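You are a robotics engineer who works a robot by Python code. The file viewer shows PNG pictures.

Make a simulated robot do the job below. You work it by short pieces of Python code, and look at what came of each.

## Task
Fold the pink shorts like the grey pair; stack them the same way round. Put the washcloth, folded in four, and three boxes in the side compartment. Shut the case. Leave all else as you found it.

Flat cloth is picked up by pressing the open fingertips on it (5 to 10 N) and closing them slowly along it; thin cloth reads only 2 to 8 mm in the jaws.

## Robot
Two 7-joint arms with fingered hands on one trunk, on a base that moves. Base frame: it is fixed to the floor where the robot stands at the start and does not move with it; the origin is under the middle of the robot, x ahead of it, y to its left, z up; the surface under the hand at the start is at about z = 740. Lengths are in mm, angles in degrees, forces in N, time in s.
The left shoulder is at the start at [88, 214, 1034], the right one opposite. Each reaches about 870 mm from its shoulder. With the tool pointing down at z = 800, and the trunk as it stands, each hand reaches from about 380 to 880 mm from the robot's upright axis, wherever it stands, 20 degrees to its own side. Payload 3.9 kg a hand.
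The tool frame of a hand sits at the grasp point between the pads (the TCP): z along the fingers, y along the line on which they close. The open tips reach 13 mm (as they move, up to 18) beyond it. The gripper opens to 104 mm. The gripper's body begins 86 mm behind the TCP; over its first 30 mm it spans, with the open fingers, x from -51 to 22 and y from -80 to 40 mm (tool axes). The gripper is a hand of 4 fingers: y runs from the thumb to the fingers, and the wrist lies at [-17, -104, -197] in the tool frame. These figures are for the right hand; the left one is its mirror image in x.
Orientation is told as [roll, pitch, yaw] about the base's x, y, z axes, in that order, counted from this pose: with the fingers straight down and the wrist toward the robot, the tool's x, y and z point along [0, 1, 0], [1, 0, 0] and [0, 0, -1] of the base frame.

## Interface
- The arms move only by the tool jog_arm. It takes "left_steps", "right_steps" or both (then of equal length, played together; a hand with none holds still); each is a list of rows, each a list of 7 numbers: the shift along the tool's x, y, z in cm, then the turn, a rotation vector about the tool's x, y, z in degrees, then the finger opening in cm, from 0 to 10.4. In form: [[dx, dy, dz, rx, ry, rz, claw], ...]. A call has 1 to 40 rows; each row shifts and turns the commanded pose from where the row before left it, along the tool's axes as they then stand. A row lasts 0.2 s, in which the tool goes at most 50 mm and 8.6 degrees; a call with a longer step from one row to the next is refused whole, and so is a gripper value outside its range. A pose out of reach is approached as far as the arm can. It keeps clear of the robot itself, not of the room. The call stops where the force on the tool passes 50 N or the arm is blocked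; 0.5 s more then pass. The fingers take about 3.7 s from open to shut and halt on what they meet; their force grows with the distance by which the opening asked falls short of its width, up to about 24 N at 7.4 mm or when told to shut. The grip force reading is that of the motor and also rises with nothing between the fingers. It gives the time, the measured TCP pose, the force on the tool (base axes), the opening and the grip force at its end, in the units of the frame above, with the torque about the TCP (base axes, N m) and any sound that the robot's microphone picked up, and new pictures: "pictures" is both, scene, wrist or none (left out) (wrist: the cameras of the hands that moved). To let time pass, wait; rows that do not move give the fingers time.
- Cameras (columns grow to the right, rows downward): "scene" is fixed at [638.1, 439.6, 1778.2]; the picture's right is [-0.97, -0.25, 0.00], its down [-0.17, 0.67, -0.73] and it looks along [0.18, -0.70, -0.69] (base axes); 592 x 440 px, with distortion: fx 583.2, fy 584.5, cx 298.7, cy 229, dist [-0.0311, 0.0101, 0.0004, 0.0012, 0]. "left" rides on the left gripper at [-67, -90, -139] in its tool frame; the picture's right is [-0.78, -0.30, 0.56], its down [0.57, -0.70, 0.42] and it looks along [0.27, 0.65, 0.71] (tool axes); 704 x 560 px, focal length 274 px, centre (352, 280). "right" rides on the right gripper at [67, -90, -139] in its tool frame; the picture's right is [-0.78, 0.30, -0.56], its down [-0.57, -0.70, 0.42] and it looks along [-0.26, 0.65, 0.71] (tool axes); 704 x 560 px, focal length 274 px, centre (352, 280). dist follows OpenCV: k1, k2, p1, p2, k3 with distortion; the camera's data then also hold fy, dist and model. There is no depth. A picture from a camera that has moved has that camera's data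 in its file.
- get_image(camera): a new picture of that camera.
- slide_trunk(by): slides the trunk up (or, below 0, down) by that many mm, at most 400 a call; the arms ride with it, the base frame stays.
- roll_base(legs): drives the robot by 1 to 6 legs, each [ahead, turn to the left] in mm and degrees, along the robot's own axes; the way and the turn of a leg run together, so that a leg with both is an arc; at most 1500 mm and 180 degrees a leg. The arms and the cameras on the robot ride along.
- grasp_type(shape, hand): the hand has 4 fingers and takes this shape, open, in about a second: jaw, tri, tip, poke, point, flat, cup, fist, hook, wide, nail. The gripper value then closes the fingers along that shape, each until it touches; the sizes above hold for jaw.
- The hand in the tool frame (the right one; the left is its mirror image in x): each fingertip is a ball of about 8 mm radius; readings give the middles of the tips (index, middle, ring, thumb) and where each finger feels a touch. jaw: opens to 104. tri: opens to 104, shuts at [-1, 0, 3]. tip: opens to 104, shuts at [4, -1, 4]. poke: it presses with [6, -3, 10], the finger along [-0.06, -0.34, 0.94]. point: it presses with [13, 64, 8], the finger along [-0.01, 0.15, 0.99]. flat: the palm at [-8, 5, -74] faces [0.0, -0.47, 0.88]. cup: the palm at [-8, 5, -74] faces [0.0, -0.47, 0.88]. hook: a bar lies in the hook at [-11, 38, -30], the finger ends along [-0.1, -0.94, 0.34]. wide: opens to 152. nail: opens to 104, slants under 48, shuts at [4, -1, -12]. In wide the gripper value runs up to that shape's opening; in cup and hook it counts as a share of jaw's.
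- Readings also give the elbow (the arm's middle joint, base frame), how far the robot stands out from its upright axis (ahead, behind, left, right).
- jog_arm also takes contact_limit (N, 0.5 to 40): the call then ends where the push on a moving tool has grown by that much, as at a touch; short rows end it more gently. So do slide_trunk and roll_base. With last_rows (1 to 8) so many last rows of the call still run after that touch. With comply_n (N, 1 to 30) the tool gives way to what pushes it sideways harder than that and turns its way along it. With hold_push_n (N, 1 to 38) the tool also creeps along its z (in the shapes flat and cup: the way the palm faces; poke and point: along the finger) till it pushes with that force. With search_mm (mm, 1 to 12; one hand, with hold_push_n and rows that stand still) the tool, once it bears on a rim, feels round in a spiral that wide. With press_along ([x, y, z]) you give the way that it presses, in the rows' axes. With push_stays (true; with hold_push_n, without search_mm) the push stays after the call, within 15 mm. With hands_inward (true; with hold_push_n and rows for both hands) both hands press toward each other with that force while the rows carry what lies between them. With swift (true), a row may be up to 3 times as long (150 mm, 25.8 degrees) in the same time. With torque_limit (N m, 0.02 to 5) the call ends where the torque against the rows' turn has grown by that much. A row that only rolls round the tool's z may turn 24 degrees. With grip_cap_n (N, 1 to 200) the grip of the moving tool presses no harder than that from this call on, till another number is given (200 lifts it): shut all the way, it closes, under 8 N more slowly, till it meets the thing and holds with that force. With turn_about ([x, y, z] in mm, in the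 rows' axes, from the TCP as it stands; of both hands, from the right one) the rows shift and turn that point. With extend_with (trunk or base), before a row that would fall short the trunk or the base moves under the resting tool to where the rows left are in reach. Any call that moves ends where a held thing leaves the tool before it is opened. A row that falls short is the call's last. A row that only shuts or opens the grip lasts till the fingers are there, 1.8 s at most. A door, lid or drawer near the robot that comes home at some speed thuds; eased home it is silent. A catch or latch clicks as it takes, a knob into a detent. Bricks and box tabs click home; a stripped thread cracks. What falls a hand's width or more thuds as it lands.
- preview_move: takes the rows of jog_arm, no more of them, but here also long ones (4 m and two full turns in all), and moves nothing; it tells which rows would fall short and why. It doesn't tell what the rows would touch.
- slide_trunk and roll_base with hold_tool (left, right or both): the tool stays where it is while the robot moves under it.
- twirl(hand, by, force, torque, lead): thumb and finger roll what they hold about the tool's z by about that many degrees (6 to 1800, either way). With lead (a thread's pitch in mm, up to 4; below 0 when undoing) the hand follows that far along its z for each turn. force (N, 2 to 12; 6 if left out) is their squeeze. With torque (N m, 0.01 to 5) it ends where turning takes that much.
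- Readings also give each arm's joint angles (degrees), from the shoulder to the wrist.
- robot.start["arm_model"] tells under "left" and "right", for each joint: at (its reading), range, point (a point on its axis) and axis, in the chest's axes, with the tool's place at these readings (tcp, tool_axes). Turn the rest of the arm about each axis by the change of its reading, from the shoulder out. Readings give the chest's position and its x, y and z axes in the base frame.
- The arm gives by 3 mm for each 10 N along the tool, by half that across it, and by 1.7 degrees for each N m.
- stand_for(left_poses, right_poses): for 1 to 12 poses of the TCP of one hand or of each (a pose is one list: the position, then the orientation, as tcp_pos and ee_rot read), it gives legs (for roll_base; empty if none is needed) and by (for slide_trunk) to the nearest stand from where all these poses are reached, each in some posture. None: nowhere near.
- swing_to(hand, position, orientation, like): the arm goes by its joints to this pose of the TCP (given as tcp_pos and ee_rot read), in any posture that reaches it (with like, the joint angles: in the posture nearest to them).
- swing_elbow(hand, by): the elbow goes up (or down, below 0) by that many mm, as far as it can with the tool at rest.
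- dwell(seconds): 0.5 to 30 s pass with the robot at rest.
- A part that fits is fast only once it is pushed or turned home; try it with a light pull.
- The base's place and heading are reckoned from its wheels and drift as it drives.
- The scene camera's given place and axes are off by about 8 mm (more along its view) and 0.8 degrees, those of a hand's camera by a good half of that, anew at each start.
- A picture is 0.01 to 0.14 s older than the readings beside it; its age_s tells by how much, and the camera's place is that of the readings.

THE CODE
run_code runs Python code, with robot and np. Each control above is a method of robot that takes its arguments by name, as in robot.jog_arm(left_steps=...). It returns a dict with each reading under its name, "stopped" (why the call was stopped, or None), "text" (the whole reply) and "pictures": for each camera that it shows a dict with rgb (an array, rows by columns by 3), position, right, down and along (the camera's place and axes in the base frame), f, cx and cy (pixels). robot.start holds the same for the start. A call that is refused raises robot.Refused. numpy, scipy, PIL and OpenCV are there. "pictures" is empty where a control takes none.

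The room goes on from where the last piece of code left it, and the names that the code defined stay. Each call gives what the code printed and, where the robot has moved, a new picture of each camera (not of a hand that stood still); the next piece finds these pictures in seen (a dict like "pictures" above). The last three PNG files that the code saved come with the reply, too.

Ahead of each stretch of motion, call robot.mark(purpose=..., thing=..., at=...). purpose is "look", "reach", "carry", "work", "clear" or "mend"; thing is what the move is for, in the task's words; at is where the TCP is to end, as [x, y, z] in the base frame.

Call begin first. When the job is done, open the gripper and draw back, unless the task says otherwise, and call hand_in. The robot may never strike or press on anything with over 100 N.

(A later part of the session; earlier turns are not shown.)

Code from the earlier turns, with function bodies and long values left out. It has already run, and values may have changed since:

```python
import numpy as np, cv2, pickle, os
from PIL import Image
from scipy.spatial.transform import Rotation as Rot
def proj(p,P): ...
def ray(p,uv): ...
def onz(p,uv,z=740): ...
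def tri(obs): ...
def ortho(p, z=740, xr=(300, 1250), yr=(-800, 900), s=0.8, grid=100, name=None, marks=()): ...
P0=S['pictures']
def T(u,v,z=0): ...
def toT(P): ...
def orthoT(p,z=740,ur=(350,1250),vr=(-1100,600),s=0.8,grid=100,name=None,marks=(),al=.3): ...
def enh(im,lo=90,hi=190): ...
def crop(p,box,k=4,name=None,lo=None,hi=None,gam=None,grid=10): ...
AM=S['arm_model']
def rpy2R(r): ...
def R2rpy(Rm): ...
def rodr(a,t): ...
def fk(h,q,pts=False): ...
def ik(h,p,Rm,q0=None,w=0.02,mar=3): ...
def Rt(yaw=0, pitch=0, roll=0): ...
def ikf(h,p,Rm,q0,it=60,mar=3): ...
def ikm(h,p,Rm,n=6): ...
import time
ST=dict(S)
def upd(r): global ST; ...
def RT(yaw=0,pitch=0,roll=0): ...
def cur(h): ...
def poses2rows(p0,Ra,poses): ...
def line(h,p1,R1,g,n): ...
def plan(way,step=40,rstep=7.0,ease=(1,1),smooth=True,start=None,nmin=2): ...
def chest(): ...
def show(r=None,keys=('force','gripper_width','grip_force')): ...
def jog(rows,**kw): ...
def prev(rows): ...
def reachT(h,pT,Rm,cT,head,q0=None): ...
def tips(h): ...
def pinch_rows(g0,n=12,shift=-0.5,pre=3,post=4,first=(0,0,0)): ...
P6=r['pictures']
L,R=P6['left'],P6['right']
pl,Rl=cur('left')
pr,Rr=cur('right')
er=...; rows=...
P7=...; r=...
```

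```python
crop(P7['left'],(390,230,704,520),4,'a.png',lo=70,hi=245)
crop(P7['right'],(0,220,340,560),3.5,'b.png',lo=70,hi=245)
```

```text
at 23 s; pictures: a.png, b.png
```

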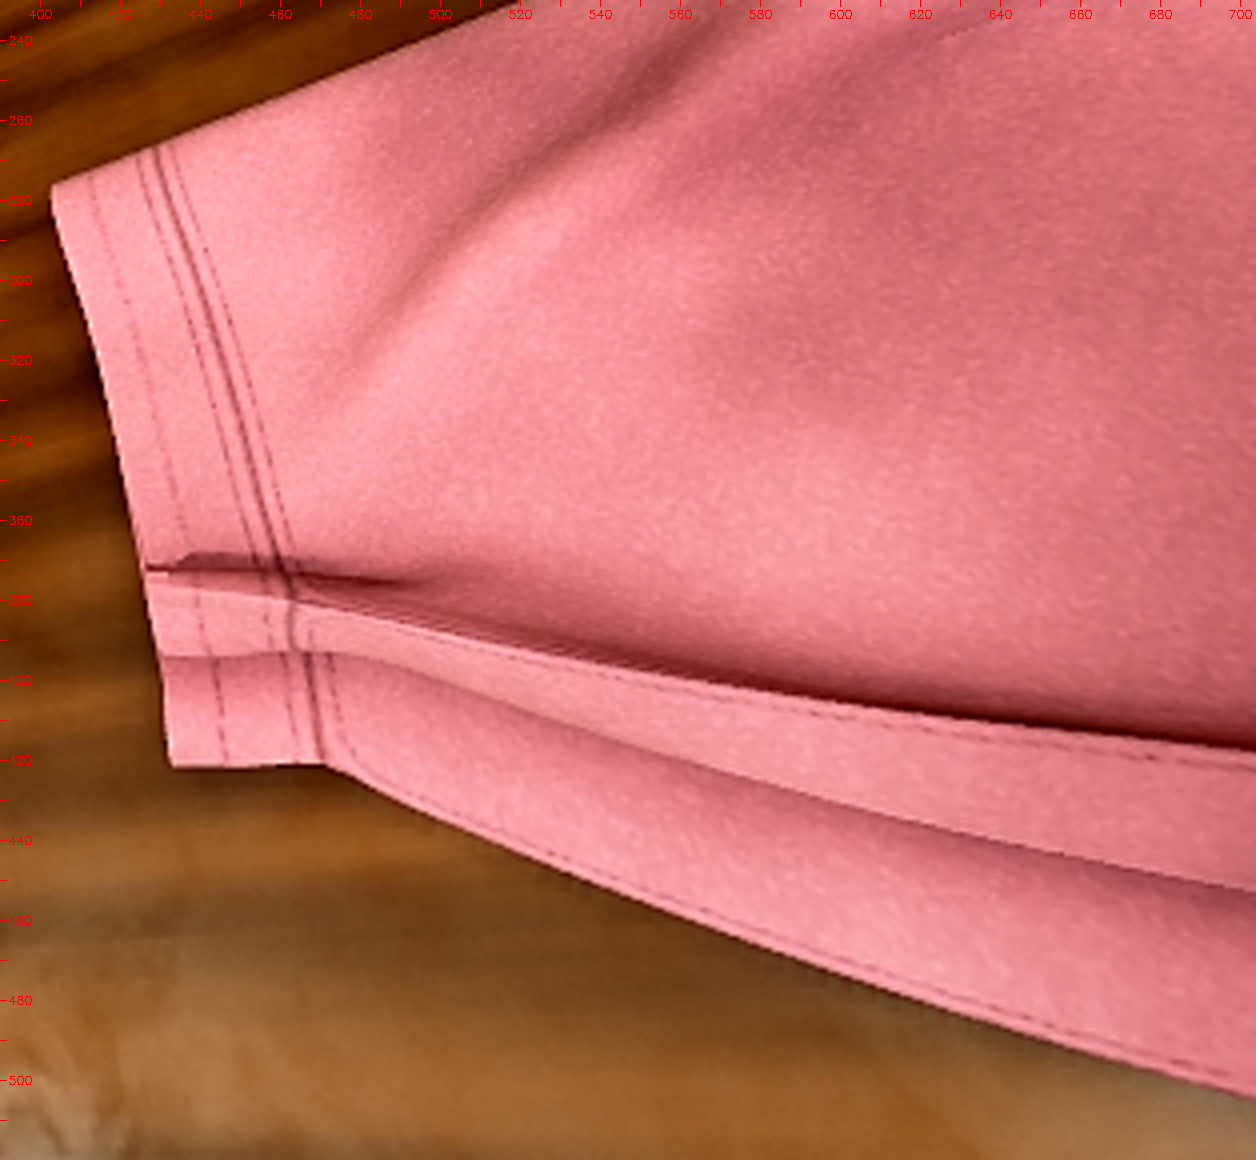

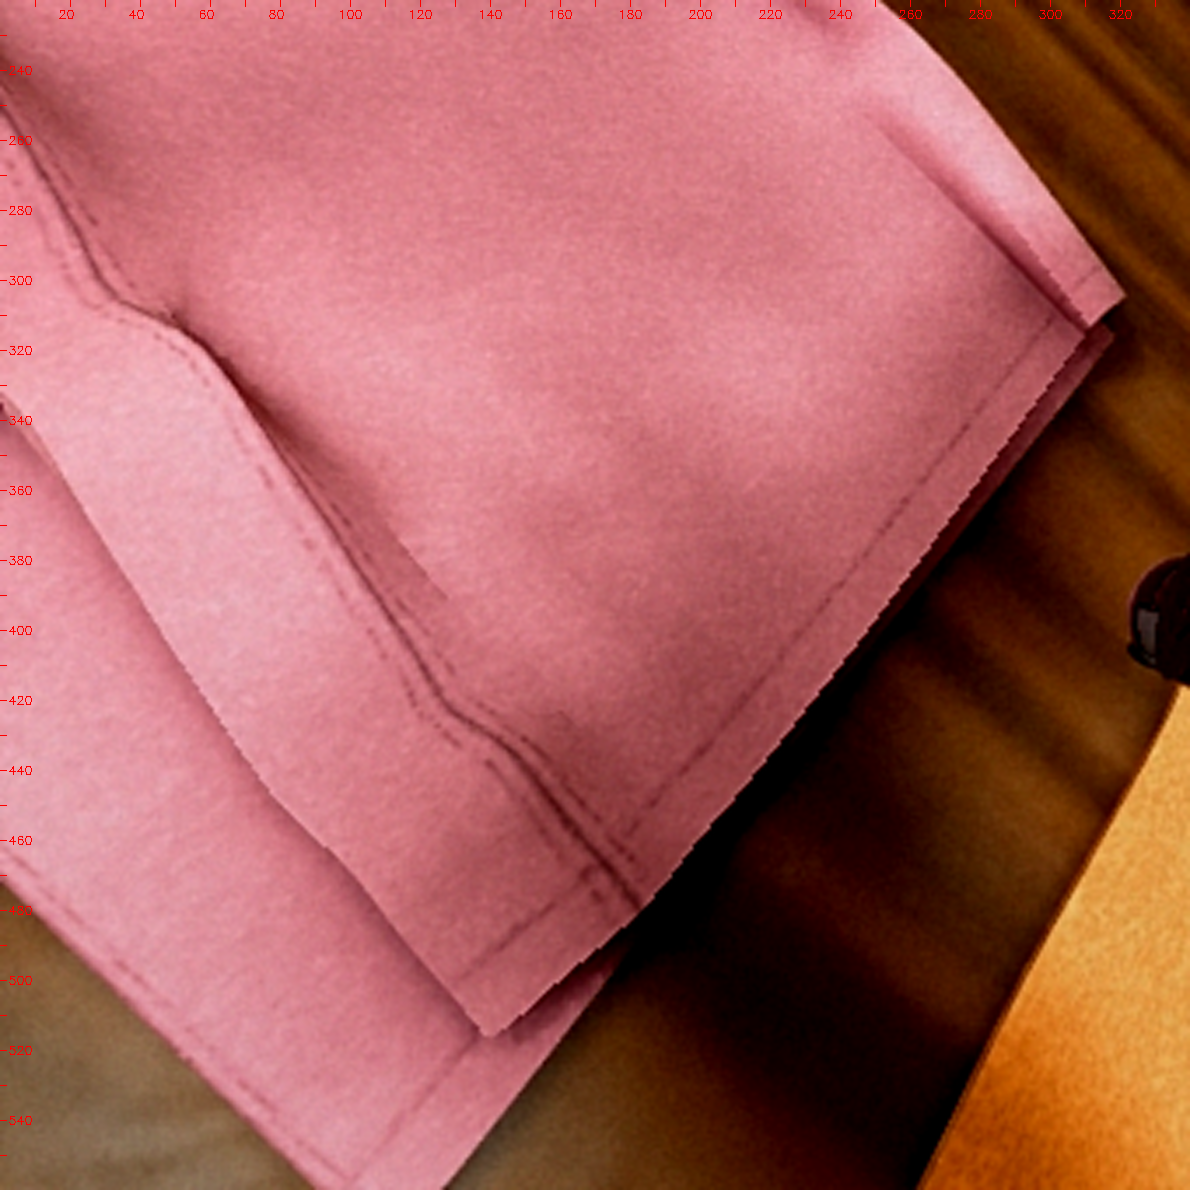

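```python
def margin(h,q):
    r=np.array(AM[h]['range']); return np.minimum(q-r[:,0],r[:,1]-q)
def iko(h,p,Rm,q0,it=40):
    """IK with null-space push away from the limits"""
    r=np.array(AM[h]['range']); lo,hi=r[:,0]+1,r[:,1]-1
    q,e=ikf(h,p,Rm,q0,mar=1)
    if e>2: return q,e
    for k in range(it):
        pp,RR,PP,AA=fk(h,q,True); J=np.vstack([np.cross(AA,pp-PP).T,AA.T*300])
        n=np.linalg.svd(J)[2][-1]
        g=(1/(q-r[:,0]+2)**2-1/(r[:,1]-q+2)**2)@n
        if abs(g)<1e-5: break
        q2,e2=ikf(h,p,Rm,q+n*np.sign(g)*4,it=6,mar=1)
        c=lambda q:(1/(q-r[:,0]+2)+1/(r[:,1]-q+2)).sum()
        if e2>1 or c(q2)>=c(q): break
        q=q2
    return q,e
SEED={'left':[[60,60,-60,80,-100,60,-140],[60,60,-60,80,80,-60,0],[60,60,-60,80,-10,60,140],[60,60,-60,80,150,-60,-60]],
      'right':[[60,60,-60,80,60,-60,50],[60,60,-60,80,-20,-60,-30],[60,60,-60,80,-100,60,-130],[60,60,-60,80,120,-80,60]]}
def chain(h,poses,cT,head,seeds=None):
    Rc=Rot.from_euler('z',head+13,degrees=True).as_matrix(); c=T(*cT); best=(-99,None)
    for s in (seeds or SEED[h]):
        q=np.array(s,float);ms=[];qs=[]
        for pT,Rm in poses:
            q,e=iko(h,Rc.T@(T(*pT)-c),Rc.T@Rm,q)
            ms.append(margin(h,q).min() if e<2 else -e/10); qs.append(q.round(0))
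            if e>=2: break
        if min(ms)>best[0]: best=(min(ms),qs)
    return best
def foldposes(u,yaw): return [((u,385,752),RT(yaw)),((u-8,280,900),RT(yaw)),((u-16,130,940),RT(yaw)),((u-25,-10,890),RT(yaw)),((u-33,-110,770),RT(yaw))]
t0=time.time()
for su,sv,hd,cz in [(140,150,0,1005),(140,150,0,1100),(140,150,0,1180),(100,150,0,1100),(140,200,-10,1100),(140,100,10,1100),(170,50,15,1100)]:
    c=(su,sv,cz)
    a=[chain('left',foldposes(760,-90),c,hd)[0],chain('right',foldposes(635,90),c,hd)[0],chain('left',foldposes(635,-90),c,hd)[0],chain('right',foldposes(760,90),c,hd)[0],
       chain('left',[((715,105,755),RT(-95,10))],c,hd)[0],chain('right',[((530,105,755),RT(-75,10))],c,hd)[0]]
    print(c,hd,np.round(a,0),round(time.time()-t0))
```

```text
(140, 150, 1005) 0 [18. 23. 34. -1. 62. 24.] 0
(140, 150, 1100) 0 [-3. 21. 31. -9. 57. 25.] 1
(140, 150, 1180) 0 [-9. 24. 26. -9. 46. 24.] 2
(100, 150, 1100) 0 [-11.  28.  28. -21.  46.  25.] 2
(140, 200, 1100) -10 [ 15.  27.  32. -11.  66.  26.] 3
(140, 100, 1100) 10 [-8. 13. 27. -1. 45. 25.] 3
(170, 50, 1100) 15 [12.  4. 31. -0. 49. 25.] 4
at 23 s; pictures: none, as the robot has not moved
```

```python
c=(145,130,1005)
for h,u,y in (('left',760,-90),('right',640,90)):
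    for s in SEED[h]:
        m,qs=chain(h,foldposes(u,y),c,0,[s]); print(h,round(m)); 
        if m>0: print(np.array(qs))
for h,ps in (('left',[((715,105,755),RT(-95,10))]),('right',[((530,105,755),RT(-75,10))])):
    for s in SEED[h]: print(h,chain(h,ps,c,0,[s]))
```

```text
left -41
left 26
[[ 56.  60. -47.  77. 112. -79. -68.]
 [ 72.  59. -48.  86. 115. -83. -48.]
 [ 83.  44. -52.  83. 110. -78. -33.]
 [ 88.  25. -60.  73. 102. -69. -27.]
 [ 86.   3. -66.  51.  97. -59. -33.]]
left 24
[[  68.   63.  -80.   58.  -44.   73.   86.]
 [  86.   63.  -81.   67.  -44.   76.  106.]
 [  97.   48.  -85.   64.  -43.   70.  120.]
 [  99.   27.  -90.   53.  -41.   61.  125.]
 [  95.    1. -104.   29.  -28.   53.  116.]]
left 26
[[ 56.  60. -46.  77. 111. -80. -68.]
 [ 73.  60. -49.  86. 116. -82. -48.]
 [ 84.  45. -53.  83. 111. -78. -33.]
 [ 87.  24. -58.  73. 101. -70. -27.]
 [ 85.   3. -65.  51.  96. -59. -33.]]
right 22
[[ 82.  12. -74.  79.  87. -51. -11.]
 [ 86.  35. -62. 101.  98. -64.  -7.]
 [ 76.  58. -48. 115. 110. -72. -16.]
 [ 52.  76. -32. 122. 117. -75. -33.]
 [ 24.  80. -21. 119. 113. -72. -54.]]
right 22
[[ 82.  11. -74.  79.  87. -51. -11.]
 [ 86.  34. -61. 101.  98. -64.  -7.]
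 [ 78.  59. -50. 115. 111. -71. -16.]
 [ 52.  76. -32. 122. 117. -75. -33.]
 [ 24.  80. -21. 119. 113. -72. -54.]]
right -34
right 22
[[ 82.  12. -74.  79.  87. -51. -11.]
 [ 87.  35. -62. 101.  98. -63.  -7.]
 [ 77.  58. -48. 115. 110. -72. -16.]
 [ 53.  76. -32. 122. 117. -75. -33.]
 [ 24.  80. -22. 119. 113. -72. -54.]]
left (np.float64(-34.427447228263546), [array([  40.,   42.,  -40.,   93., -102.,   65., -171.])])
left (np.float64(51.163367514675926), [array([ 59.,  40., -51.,  90., 102., -64., -46.])])
left (np.float64(62.0501097052781), [array([ 74.,  45., -82.,  71., -43.,  53., 103.])])
left (np.float64(51.978718266613505), [array([ 60.,  40., -52.,  90., 103., -63., -46.])])
right (np.float64(-6.426959826383291), [array([  97.,   28.,  -93.,  115.,   92., -114.,  171.])])
right (np.float64(-5.248071908782226), [array([ -12.,  -22.,  -51.,  106.,  -78., -114.,   87.])])
right (np.float64(23.906550359212886), [array([ 123.,   17., -116.,  100.,  -72.,   91.,  -16.])])
right (np.float64(-6.4269598263833005), [array([  97.,   28.,  -93.,  115.,   92., -114.,  171.])])
at 23 s; pictures: none, as the robot has not moved
```

```python
def base():
    x,y,hd=ST['robot x, y, heading']; p=toT([x,y,0]); return p[0],p[1],hd-13
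def legs_to(u,v,hd,back=False):
    u0,v0,h0=base(); a=np.degrees(np.arctan2(v-v0,u-u0)); d=np.hypot(u-u0,v-v0)
    if back: a=(a+360)%360-180; d=-d
    return [[0,float(a-h0)],[float(d),0],[0,float(hd-a)]]
print(base(),legs_to(145,130,0))
robot.mark(purpose='reach',thing='pink shorts',at=T(810,390,950).tolist())
r=upd(robot.roll_base(legs=legs_to(145,130,0))); show(r)
P8={k:robot.get_image(camera=k)['pictures'][k] for k in ('left','right')}
Image.fromarray(np.hstack([orthoT({**P8[k],'rgb':enh(P8[k]['rgb'],60,255)},z=743,ur=(400,900),vr=(-130,460),s=1.2,grid=50,al=.15) for k in ('left','right')])).save('a.png')
```

```text
(np.float64(42.53159713753675), np.float64(-46.047727901931005), 15.0) [[0, 44.798497998722596], [203.69726577599516, 0], [0, -59.798497998722596]]
t 29.2 stopped: None
left T [812.8 395.9 949.4] rpyT [-0.1 -0.2 -0.2] force=[0.0, 0.1, -0.1] gripper_width=60.9 grip_force=0.1 q [79, 73, -58, 79, -99, 71, -156] elb [ 416.  574. 1070.]
right T [666.4 -41.1 920.1] rpyT [-0.1 -5.  -4.8] force=[-0.1, 0.1, -0.1] gripper_width=60.5 grip_force=0.0 q [36, 37, -17, 134, 29, -115, 50] elb [ 414. -234.  840.]
chest [ 145.3  134.5 1005.3] headT 0.2
at 29 s; pictures: scene, right, left, a.png
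```

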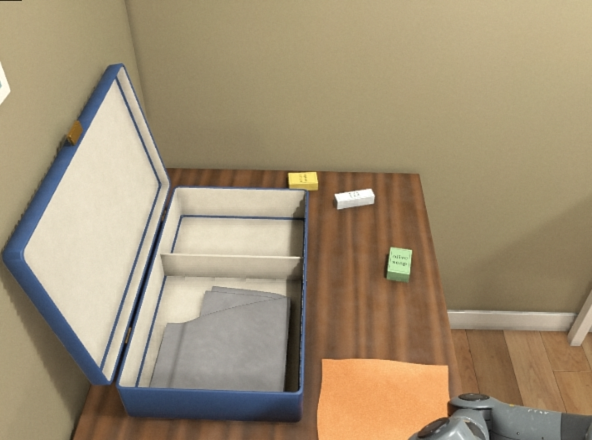

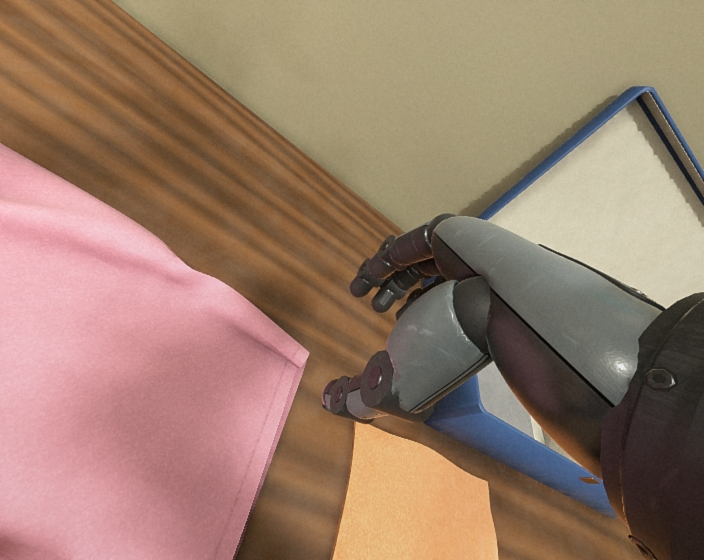

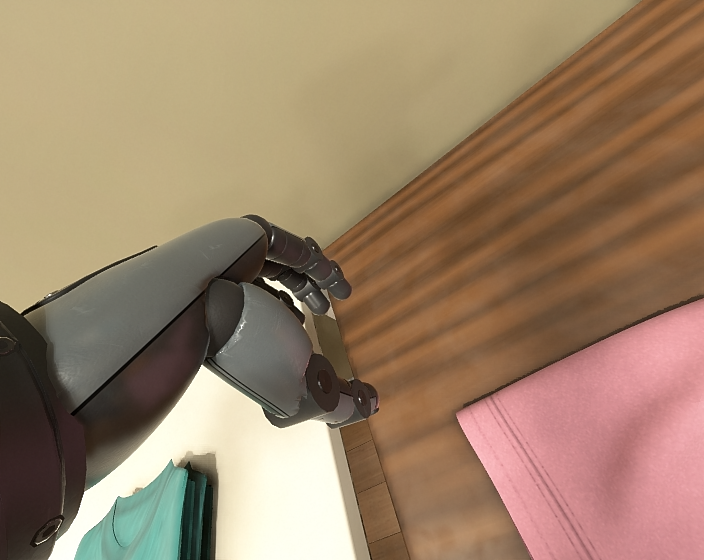

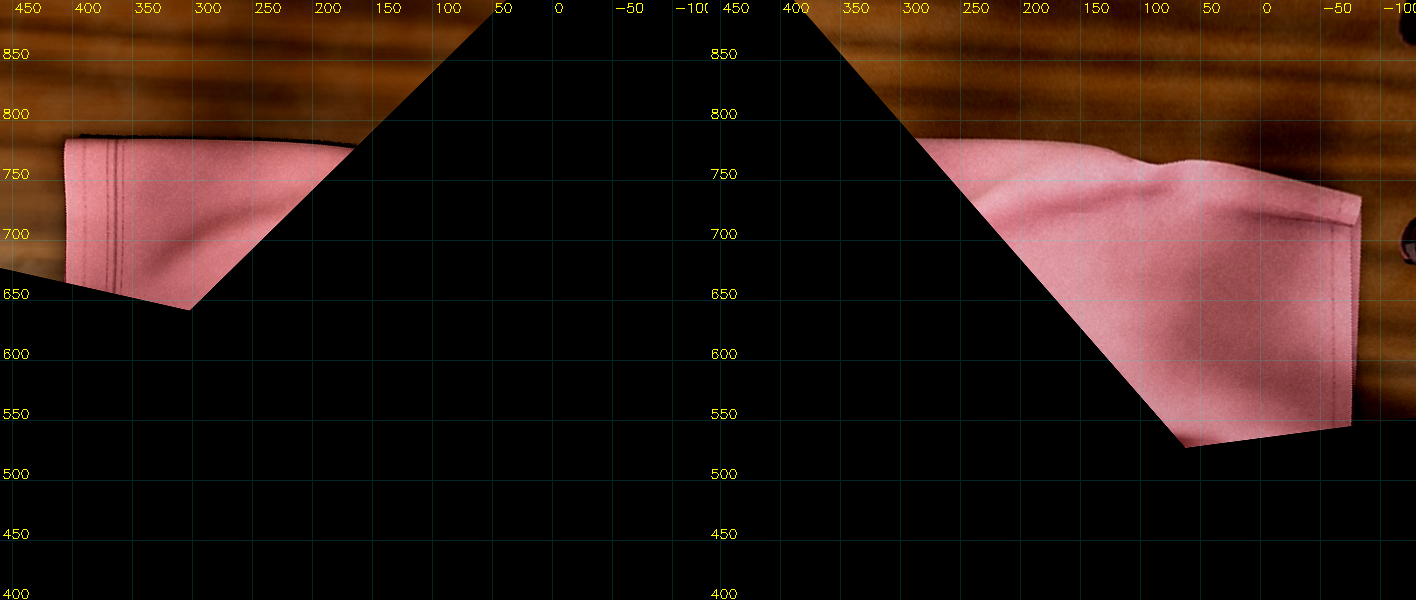

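```python
robot.mark(purpose='reach',thing='pink shorts',at=T(760,378,760).tolist())
def swing(h,pT,Rm,like=None):
    kw={} if like is None else {'like':[float(x) for x in like]}
    r=upd(robot.swing_to(hand=h,position=T(*pT).tolist(),orientation=R2rpy(Rm).tolist(),**kw)); show(r); return r
def chainN(h,poses,seeds=None):
    c,Rc=chest(); return chain(h,poses,toT(c),np.degrees(np.arctan2(Rc[1,0],Rc[0,0]))-13,seeds)
m,qs=chainN('left',[((762,385,870),RT(-90,5))],[[56,60,-47,77,112,-79,-68]]); print(m,qs)
c,Rc=chest()
for t in np.linspace(0,1,9):
    p,Rm=fk('left',np.array(ST['left_joint angles'])*(1-t)+qs[0]*t); print(toT(c+Rc@p).round(0),toT(c+Rc@(p+Rm@[-67,-90,-139])).round(0))
try:
    r=swing('left',(762,385,870),RT(-90,5),qs[0])
except robot.Refused as e: print('refused',e)
```

```text
28.104604613255873 [array([ 65.,  64., -44.,  75., 121., -87., -63.])]
[813. 396. 950.] [ 722.  329. 1088.]
[ 822.  278. 1037.] [ 722.  315. 1180.]
[ 838.  251. 1170.] [ 737.  367. 1260.]
[ 879.  323. 1270.] [ 769.  462. 1282.]
[ 935.  443. 1271.] [ 798.  550. 1229.]
[ 971.  533. 1167.] [ 805.  588. 1130.]
[ 956.  541. 1015.] [ 781.  569. 1039.]
[879. 474. 898.] [737. 524. 994.]
[761. 387. 866.] [695. 489. 997.]
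t 36.4 stopped: None
left T [762.4 385.3 870. ] rpyT [ -0.2  -5.  -90.1] force=[-0.3, 0.0, -0.1] gripper_width=61.0 grip_force=0.2 q [66, 64, -46, 75, 122, -87, -64] elb [ 435.  563. 1013.]
right T [666.9 -41.5 919.9] rpyT [ 0.  -5.  -4.8] force=[0.0, -0.2, 0.1] gripper_width=60.5 grip_force=0.0 q [36, 37, -17, 134, 29, -115, 50] elb [ 414. -234.  841.]
chest [ 145.5  133.8 1006.2] headT 0.2
at 36 s; pictures: scene, left
```

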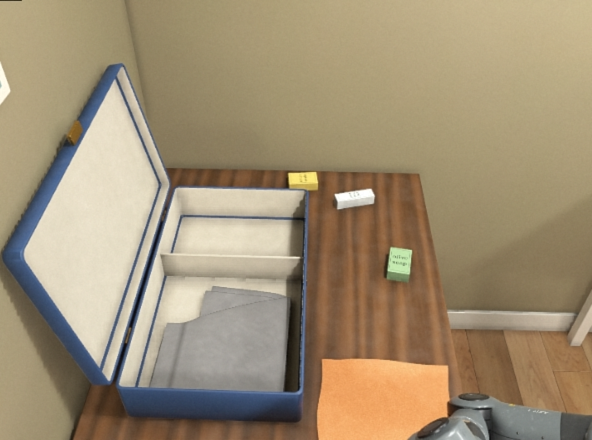

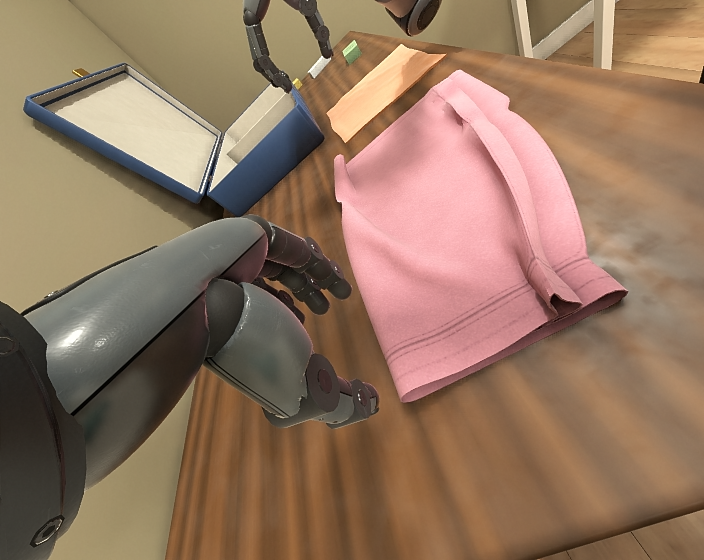

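```python
P9={'left':seen['left']}
crop(P9['left'],(370,220,650,430),4.5,'a.png',gam=.7)
crop(P9['left'],(280,0,704,200),3,'b.png')
L=P9['left']; print(toT(L['position']))
for uv in [(523,45),(603,55),(600,5),(535,45),(590,5),(700,10)]:
    print(uv,[toT(onz(L,uv,z)).round(0).tolist() for z in (0,200,400,600)])
orthoT({**L,'rgb':enh(L['rgb'],30,255)},z=743,ur=(400,900),vr=(-230,480),s=1.5,grid=50,al=.15,name='c.png');
```

```text
[ 696.48807085  486.49305973 1000.5       ]
(523, 45) [[-496.0, -1381.0, 0.0], [-258.0, -1008.0, 200.0], [-19.0, -634.0, 400.0], [219.0, -261.0, 600.0]]
(603, 55) [[-476.0, -816.0, 0.0], [-242.0, -555.0, 200.0], [-7.0, -295.0, 400.0], [227.0, -35.0, 600.0]]
(600, 5) [[-776.0, -1173.0, 0.0], [-481.0, -841.0, 200.0], [-187.0, -510.0, 400.0], [107.0, -178.0, 600.0]]
(535, 45) [[-502.0, -1288.0, 0.0], [-263.0, -933.0, 200.0], [-23.0, -579.0, 400.0], [217.0, -224.0, 600.0]]
(590, 5) [[-780.0, -1239.0, 0.0], [-485.0, -894.0, 200.0], [-190.0, -549.0, 400.0], [106.0, -204.0, 600.0]]
(700, 10) [[-721.0, -660.0, 0.0], [-438.0, -431.0, 200.0], [-154.0, -202.0, 400.0], [129.0, 28.0, 600.0]]
at 36 s; pictures: a.png, b.png, c.png
```

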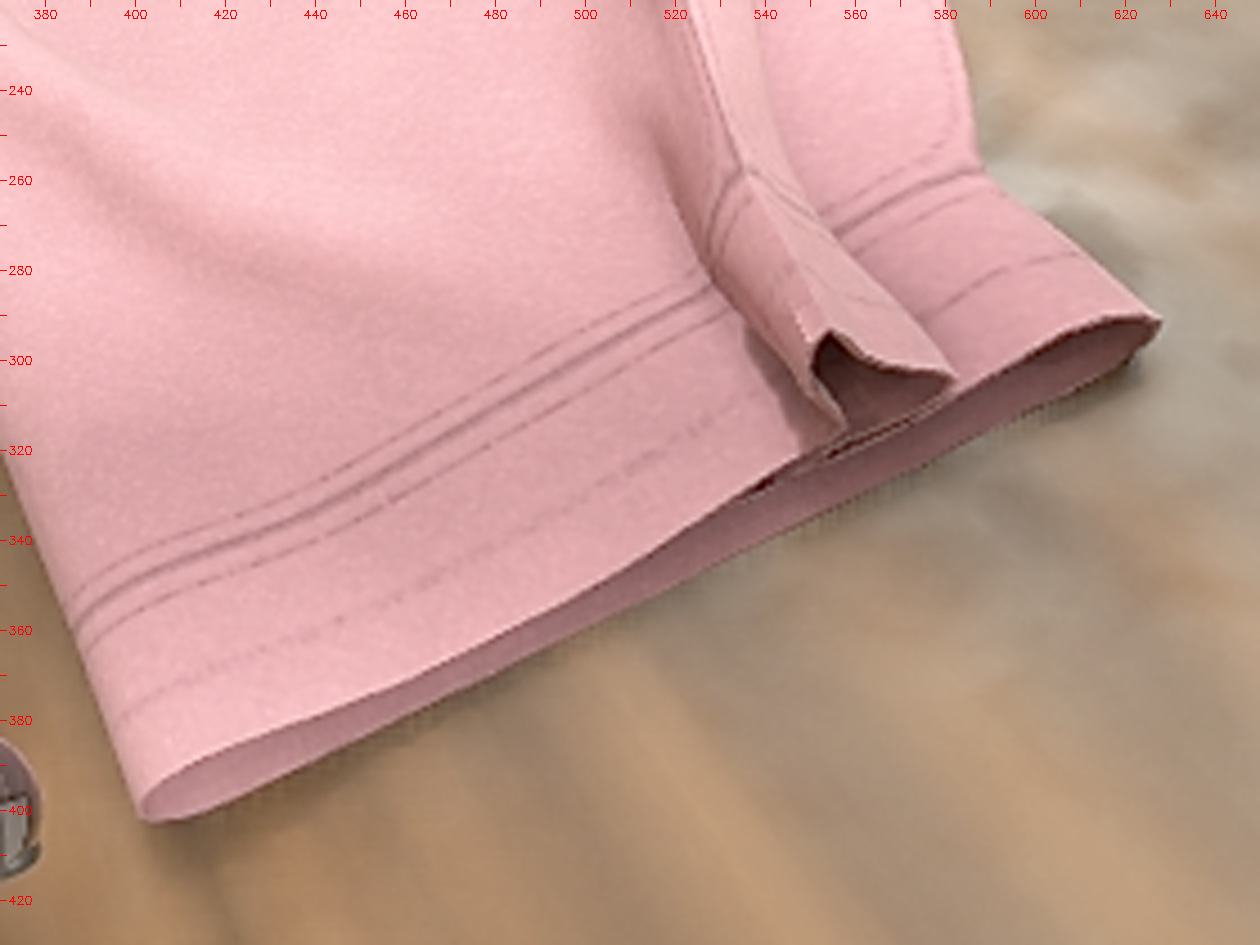

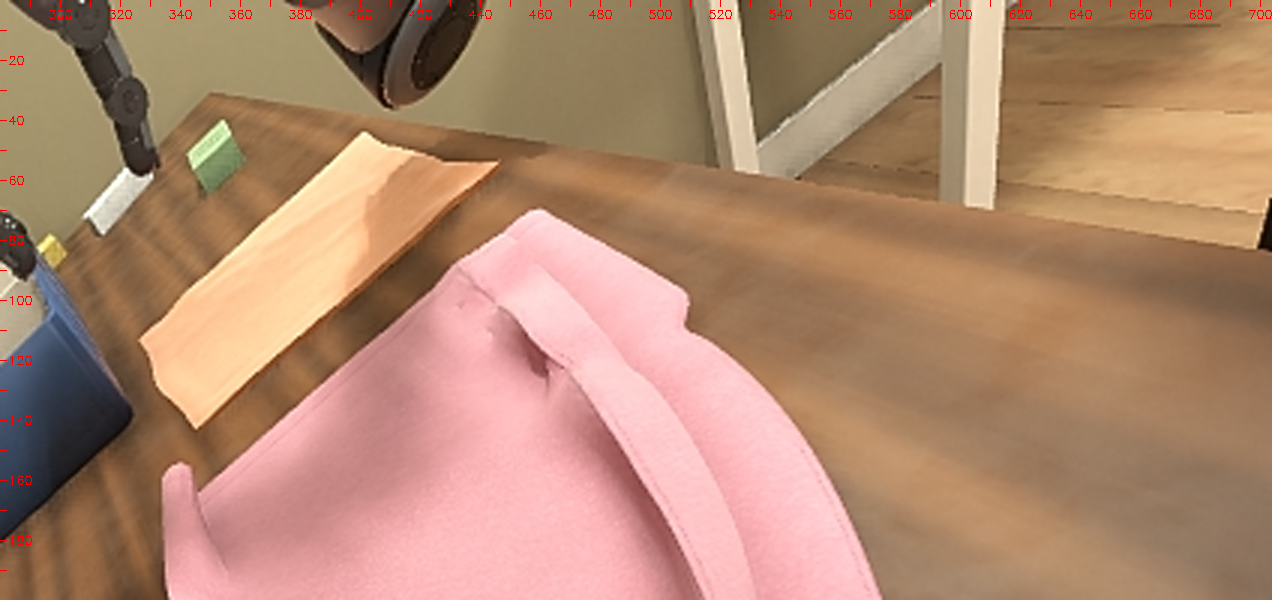

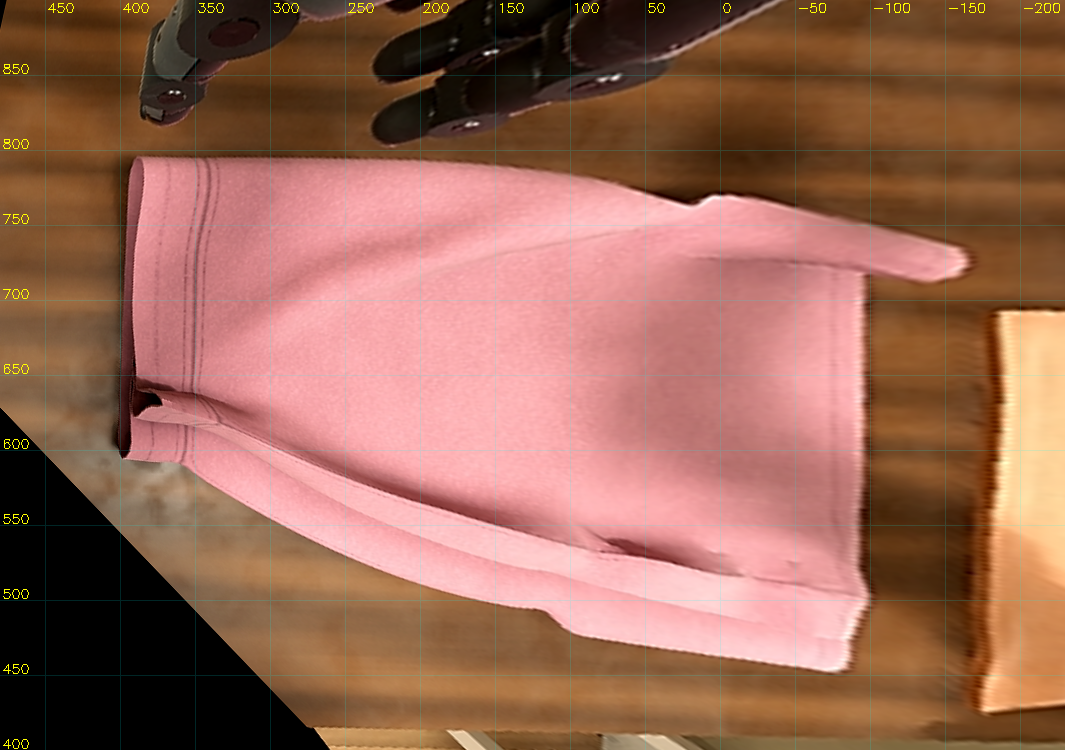

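```python
for ul,ur in ((757,640),(762,635),(765,625)):
    rows=plan({'right':[(T(640,150,880),RT(50,0),60),(T(ur,345,815),RT(88,-5),60),(T(ur,380,768),RT(90,-5),60)],
           'left':[(T(761,383,830),RT(-90,5),60),(T(ul,381,790),RT(-90,5),60),(T(ul,380,770),RT(-90,5),60)]},step=40)
    r=prev(rows)
    if 'every row' in r['text']: break
print(toT(onz(P0['scene'],(578,342),0)))
```

```text
17 rows; every row is in reach
left fingertips at the last pose, as now bent (base frame): [[651.0, 502.0, 769.0], [671.0, 506.0, 770.0], [693.0, 511.0, 774.0], [643.0, 578.0, 764.0]]
right fingertips at the last pose, as now bent (base frame): [[519.0, 547.0, 761.0], [540.0, 553.0, 761.0], [561.0, 558.0, 764.0], [547.0, 476.0, 769.0]]
[ -277.95924334 -1012.17647084     0.        ]
at 36 s; pictures: scene
```

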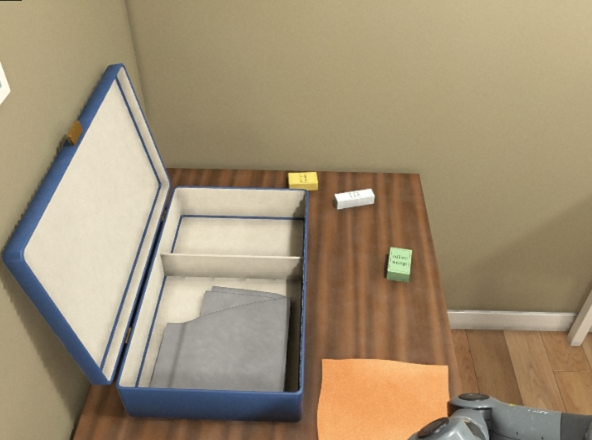

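```python
def chainrows(way):
    return {h+'_steps':poses2rows(*cur(h),way[h]) for h in way}
A={h:plan.poses[h][2::3]+plan.poses[h][-1:] for h in ('left','right')}
for h,u,y in (('left',757,-90),('right',640,90)):
    A[h]+=[(T(u,350,752),RT(y),0),(T(u-6,270,880),RT(y),0),(T(u-14,130,930),RT(y),0),(T(u-22,0,870),RT(y),0),(T(u-30,-90,775),RT(y),0)]
r=prev(chainrows(A))
if 'every row' in r['text']:
    robot.mark(purpose='reach',thing='pink shorts',at=T(640,380,750).tolist())
    r=jog(rows,pictures='wrist'); P10=r['pictures']
    Image.fromarray(np.hstack([orthoT({**P10[k],'rgb':enh(P10[k]['rgb'],0,255)},z=740,ur=(540,840),vr=(200,480),s=2.4,grid=50,al=.15,marks=np.vstack([tips('left'),tips('right')])) for k in ('left','right')])).save('a.png')
    print(tips('left').round(0),tips('right').round(0))
```

```text
11 rows; every row is in reach
left fingertips at the last pose, as now bent (base frame): [[728.0, 37.0, 771.0], [749.0, 41.0, 771.0], [770.0, 46.0, 775.0], [721.0, 114.0, 772.0]]
right fingertips at the last pose, as now bent (base frame): [[596.0, 83.0, 771.0], [616.0, 89.0, 771.0], [638.0, 94.0, 774.0], [624.0, 11.0, 772.0]]
t 40.3 stopped: None
   left joints allow a turn about the tool's z of : [110.0, -70.0]
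   right joints allow a turn about the tool's z of : [100.0, -40.0]
left T [757.4 380.3 770.2] rpyT [  0.3  -4.9 -90.1] force=[-0.3, -0.1, -0.1] gripper_width=61.0 grip_force=0.1 q [58, 63, -49, 77, 119, -78, -70] elb [427. 566. 977.]
right T [639.3 380.4 768.2] rpyT [-0.2  5.2 90.2] force=[0.1, 0.1, -0.1] gripper_width=60.5 grip_force=0.1 q [70, 3, -56, 77, 69, -72, -13] elb [499. -17. 916.]
chest [ 145.6  134.1 1005.5] headT 0.2
[[747. 343. 769.]
 [768. 342. 770.]
 [790. 342. 774.]
 [758. 418. 764.]] [[629. 417. 761.]
 [650. 418. 760.]
 [673. 418. 763.]
 [640. 341. 769.]]
at 40 s; pictures: scene, right, left, a.png
```

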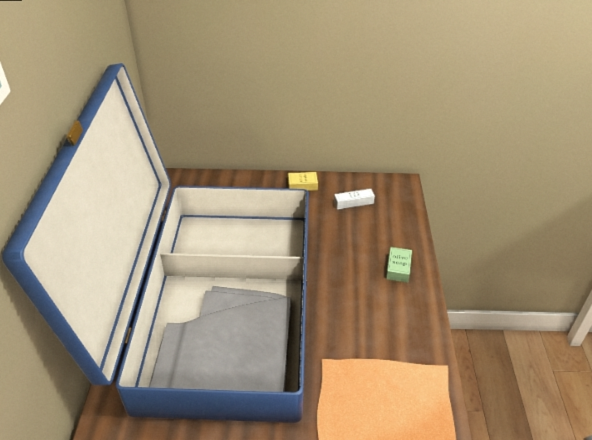

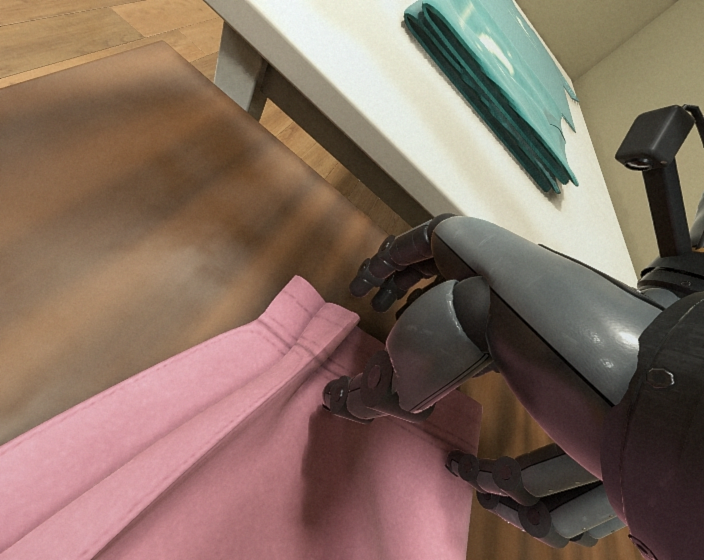

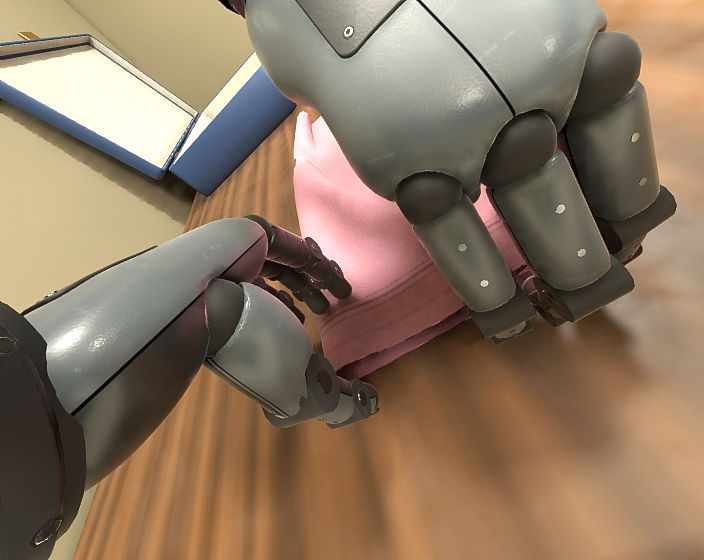

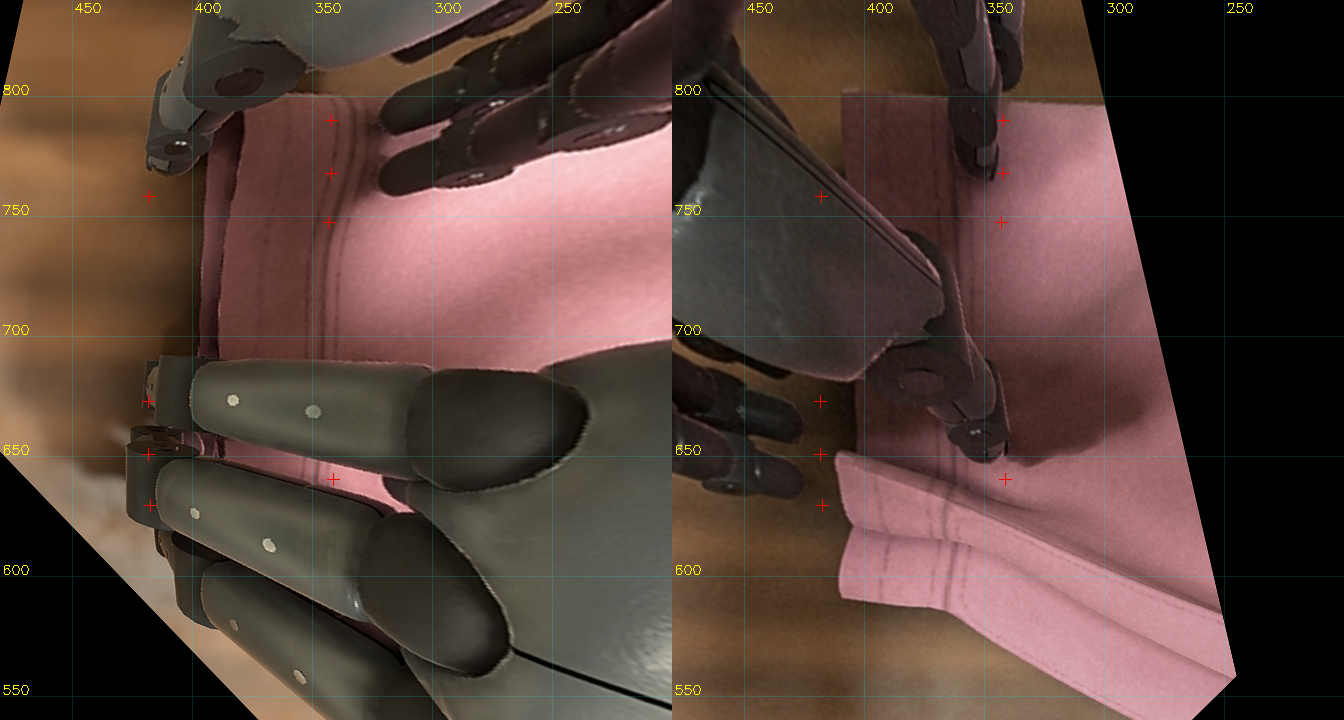

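```python
robot.mark(purpose='work',thing='pink shorts',at=T(640,350,750).tolist())
dn=[[0,0,.6,0,0,0,6.0]]*2
r=jog({'left_steps':dn+pinch_rows(60,n=14,shift=.5,pre=3),'right_steps':dn+pinch_rows(60,n=14,shift=-.5,pre=3)},hold_push_n=8,pictures='wrist'); P11=r['pictures']
print(tips('left').round(0),tips('right').round(0))
Image.fromarray(np.hstack([crop(P11['left'],(270,220,510,480),3,gam=.6),crop(P11['right'],(220,220,460,480),3,gam=.6)])).save('a.png')
```

```text
t 45.4 stopped: None
   left_mean force : [-3.15, 1.45, 8.42]
   right_mean force : [1.79, 4.07, 8.06]
   right_touch : [[12.8, 14.3, 12.2], None, None, None]
   left joints allow a turn about the tool's z of : [110.0, -70.0]
   right joints allow a turn about the tool's z of : [110.0, -50.0]
left T [756.6 348.9 755.6] rpyT [  0.5  -5.  -90.1] force=[-3.4, 1.5, 8.5] gripper_width=10.0 grip_force=24.1 q [57, 60, -50, 80, 117, -74, -67] elb [433. 559. 966.]
right T [639.  350.  751.1] rpyT [-0.2  4.5 90. ] force=[2.2, 3.6, 8.4] gripper_width=10.0 grip_force=23.1 q [65, 8, -56, 83, 68, -72, -13] elb [497. -47. 897.]
chest [ 144.   134.2 1005.6] headT 0.2
[[749. 337. 754.]
 [768. 336. 754.]
 [786. 341. 755.]
 [755. 357. 754.]] [[631. 364. 746.]
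 [650. 365. 747.]
 [670. 361. 750.]
 [639. 349. 753.]]
at 45 s; pictures: scene, right, left, a.png
```

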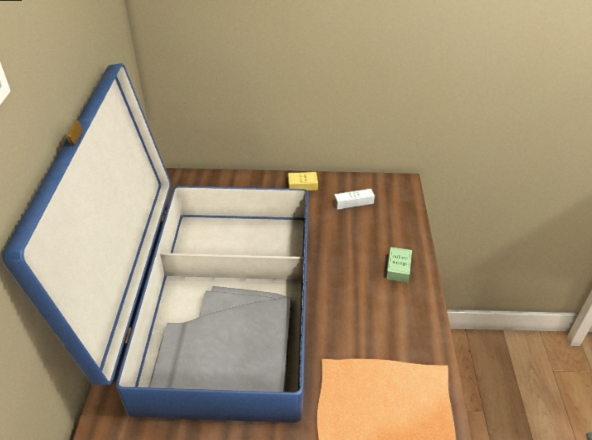

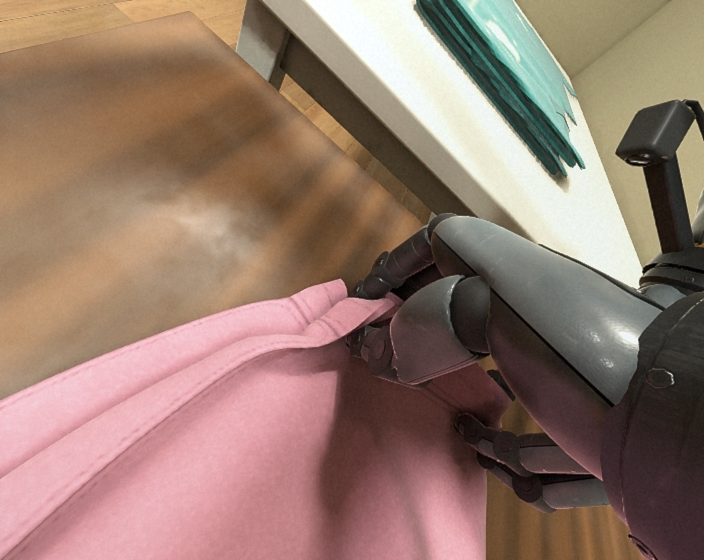

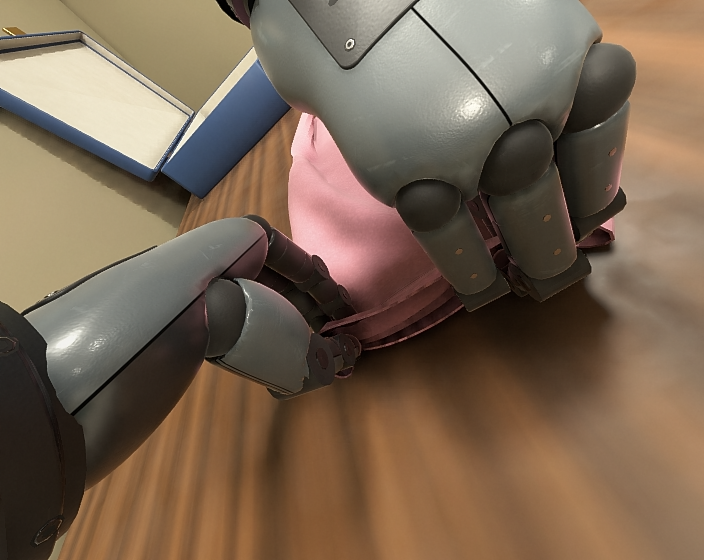

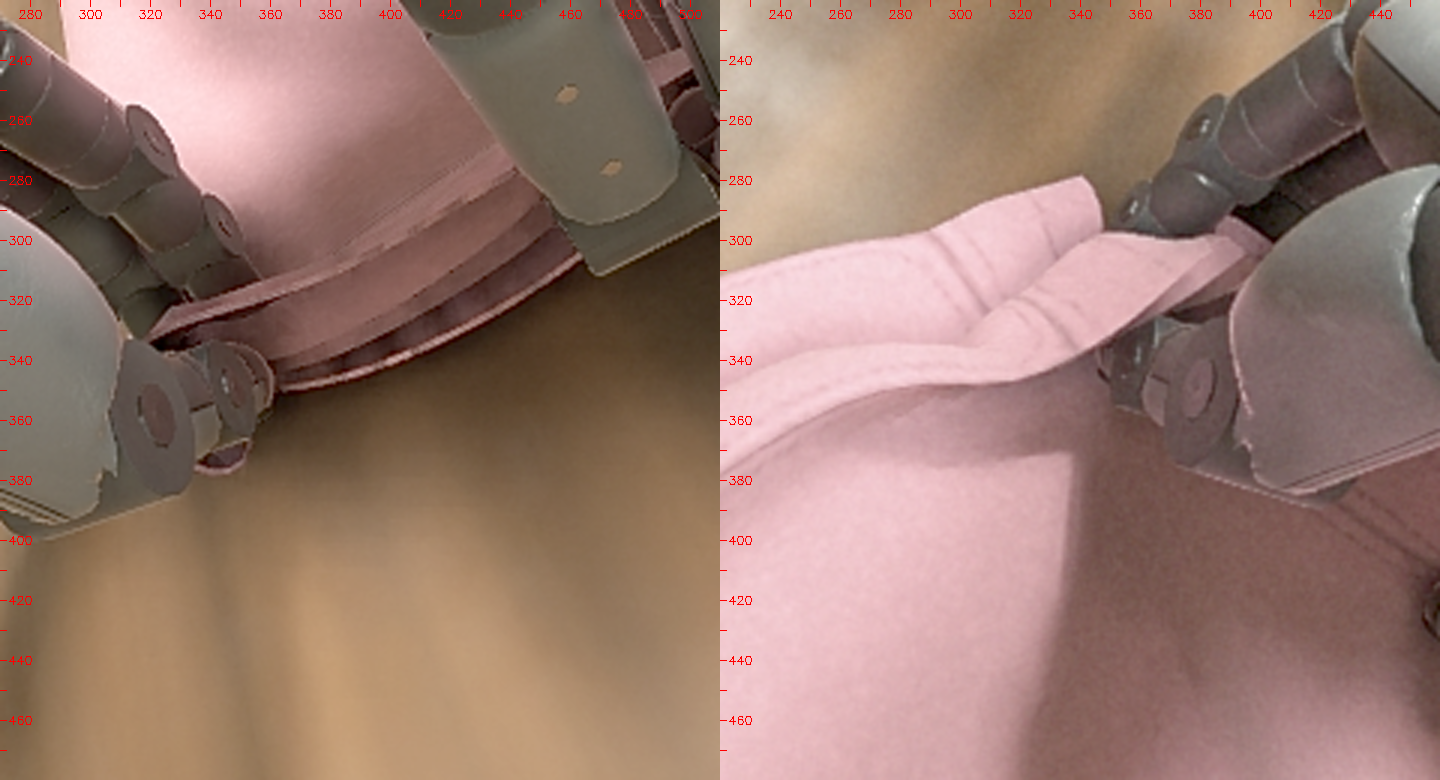

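```python
def pressed(h,d=4.5):
    p,Rm=cur(h); return (p+Rm[:,2]*d,Rm,0)
robot.mark(purpose='work',thing='pink shorts',at=T(636,305,840).tolist())
rows=plan({'right':[(T(638,338,790),RT(90,-2),0),(T(636,305,840),RT(90,0),0)],
           'left':[(T(756,338,794),RT(-90,2),0),(T(754,305,844),RT(-90,0),0)]},step=22,start={h:pressed(h) for h in ('left','right')})
r=jog(rows,pictures='wrist'); P12=r['pictures']
Image.fromarray(np.hstack([crop(P12['left'],(270,220,610,480),2.2,gam=.6),crop(P12['right'],(180,220,520,480),2.2,gam=.6)])).save('a.png')
```

```text
t 47.3 stopped: None
   left joints allow a turn about the tool's z of : [110.0, -70.0]
   right joints allow a turn about the tool's z of : [130.0, -70.0]
left T [755.  305.2 844.2] rpyT [ -0.2  -0.2 -90. ] force=[-2.5, -0.7, -0.4] gripper_width=6.5 grip_force=23.9 q [67, 60, -49, 85, 114, -80, -53] elb [ 450.  547. 1001.]
right T [637.  304.3 840.1] rpyT [ 0.4  0.6 89.9] force=[2.3, 0.8, -0.5] gripper_width=9.9 grip_force=24.0 q [66, 18, -48, 96, 75, -78, -10] elb [508. -97. 919.]
chest [ 145.6  134.2 1005.7] headT 0.2
at 47 s; pictures: scene, right, left, a.png
```

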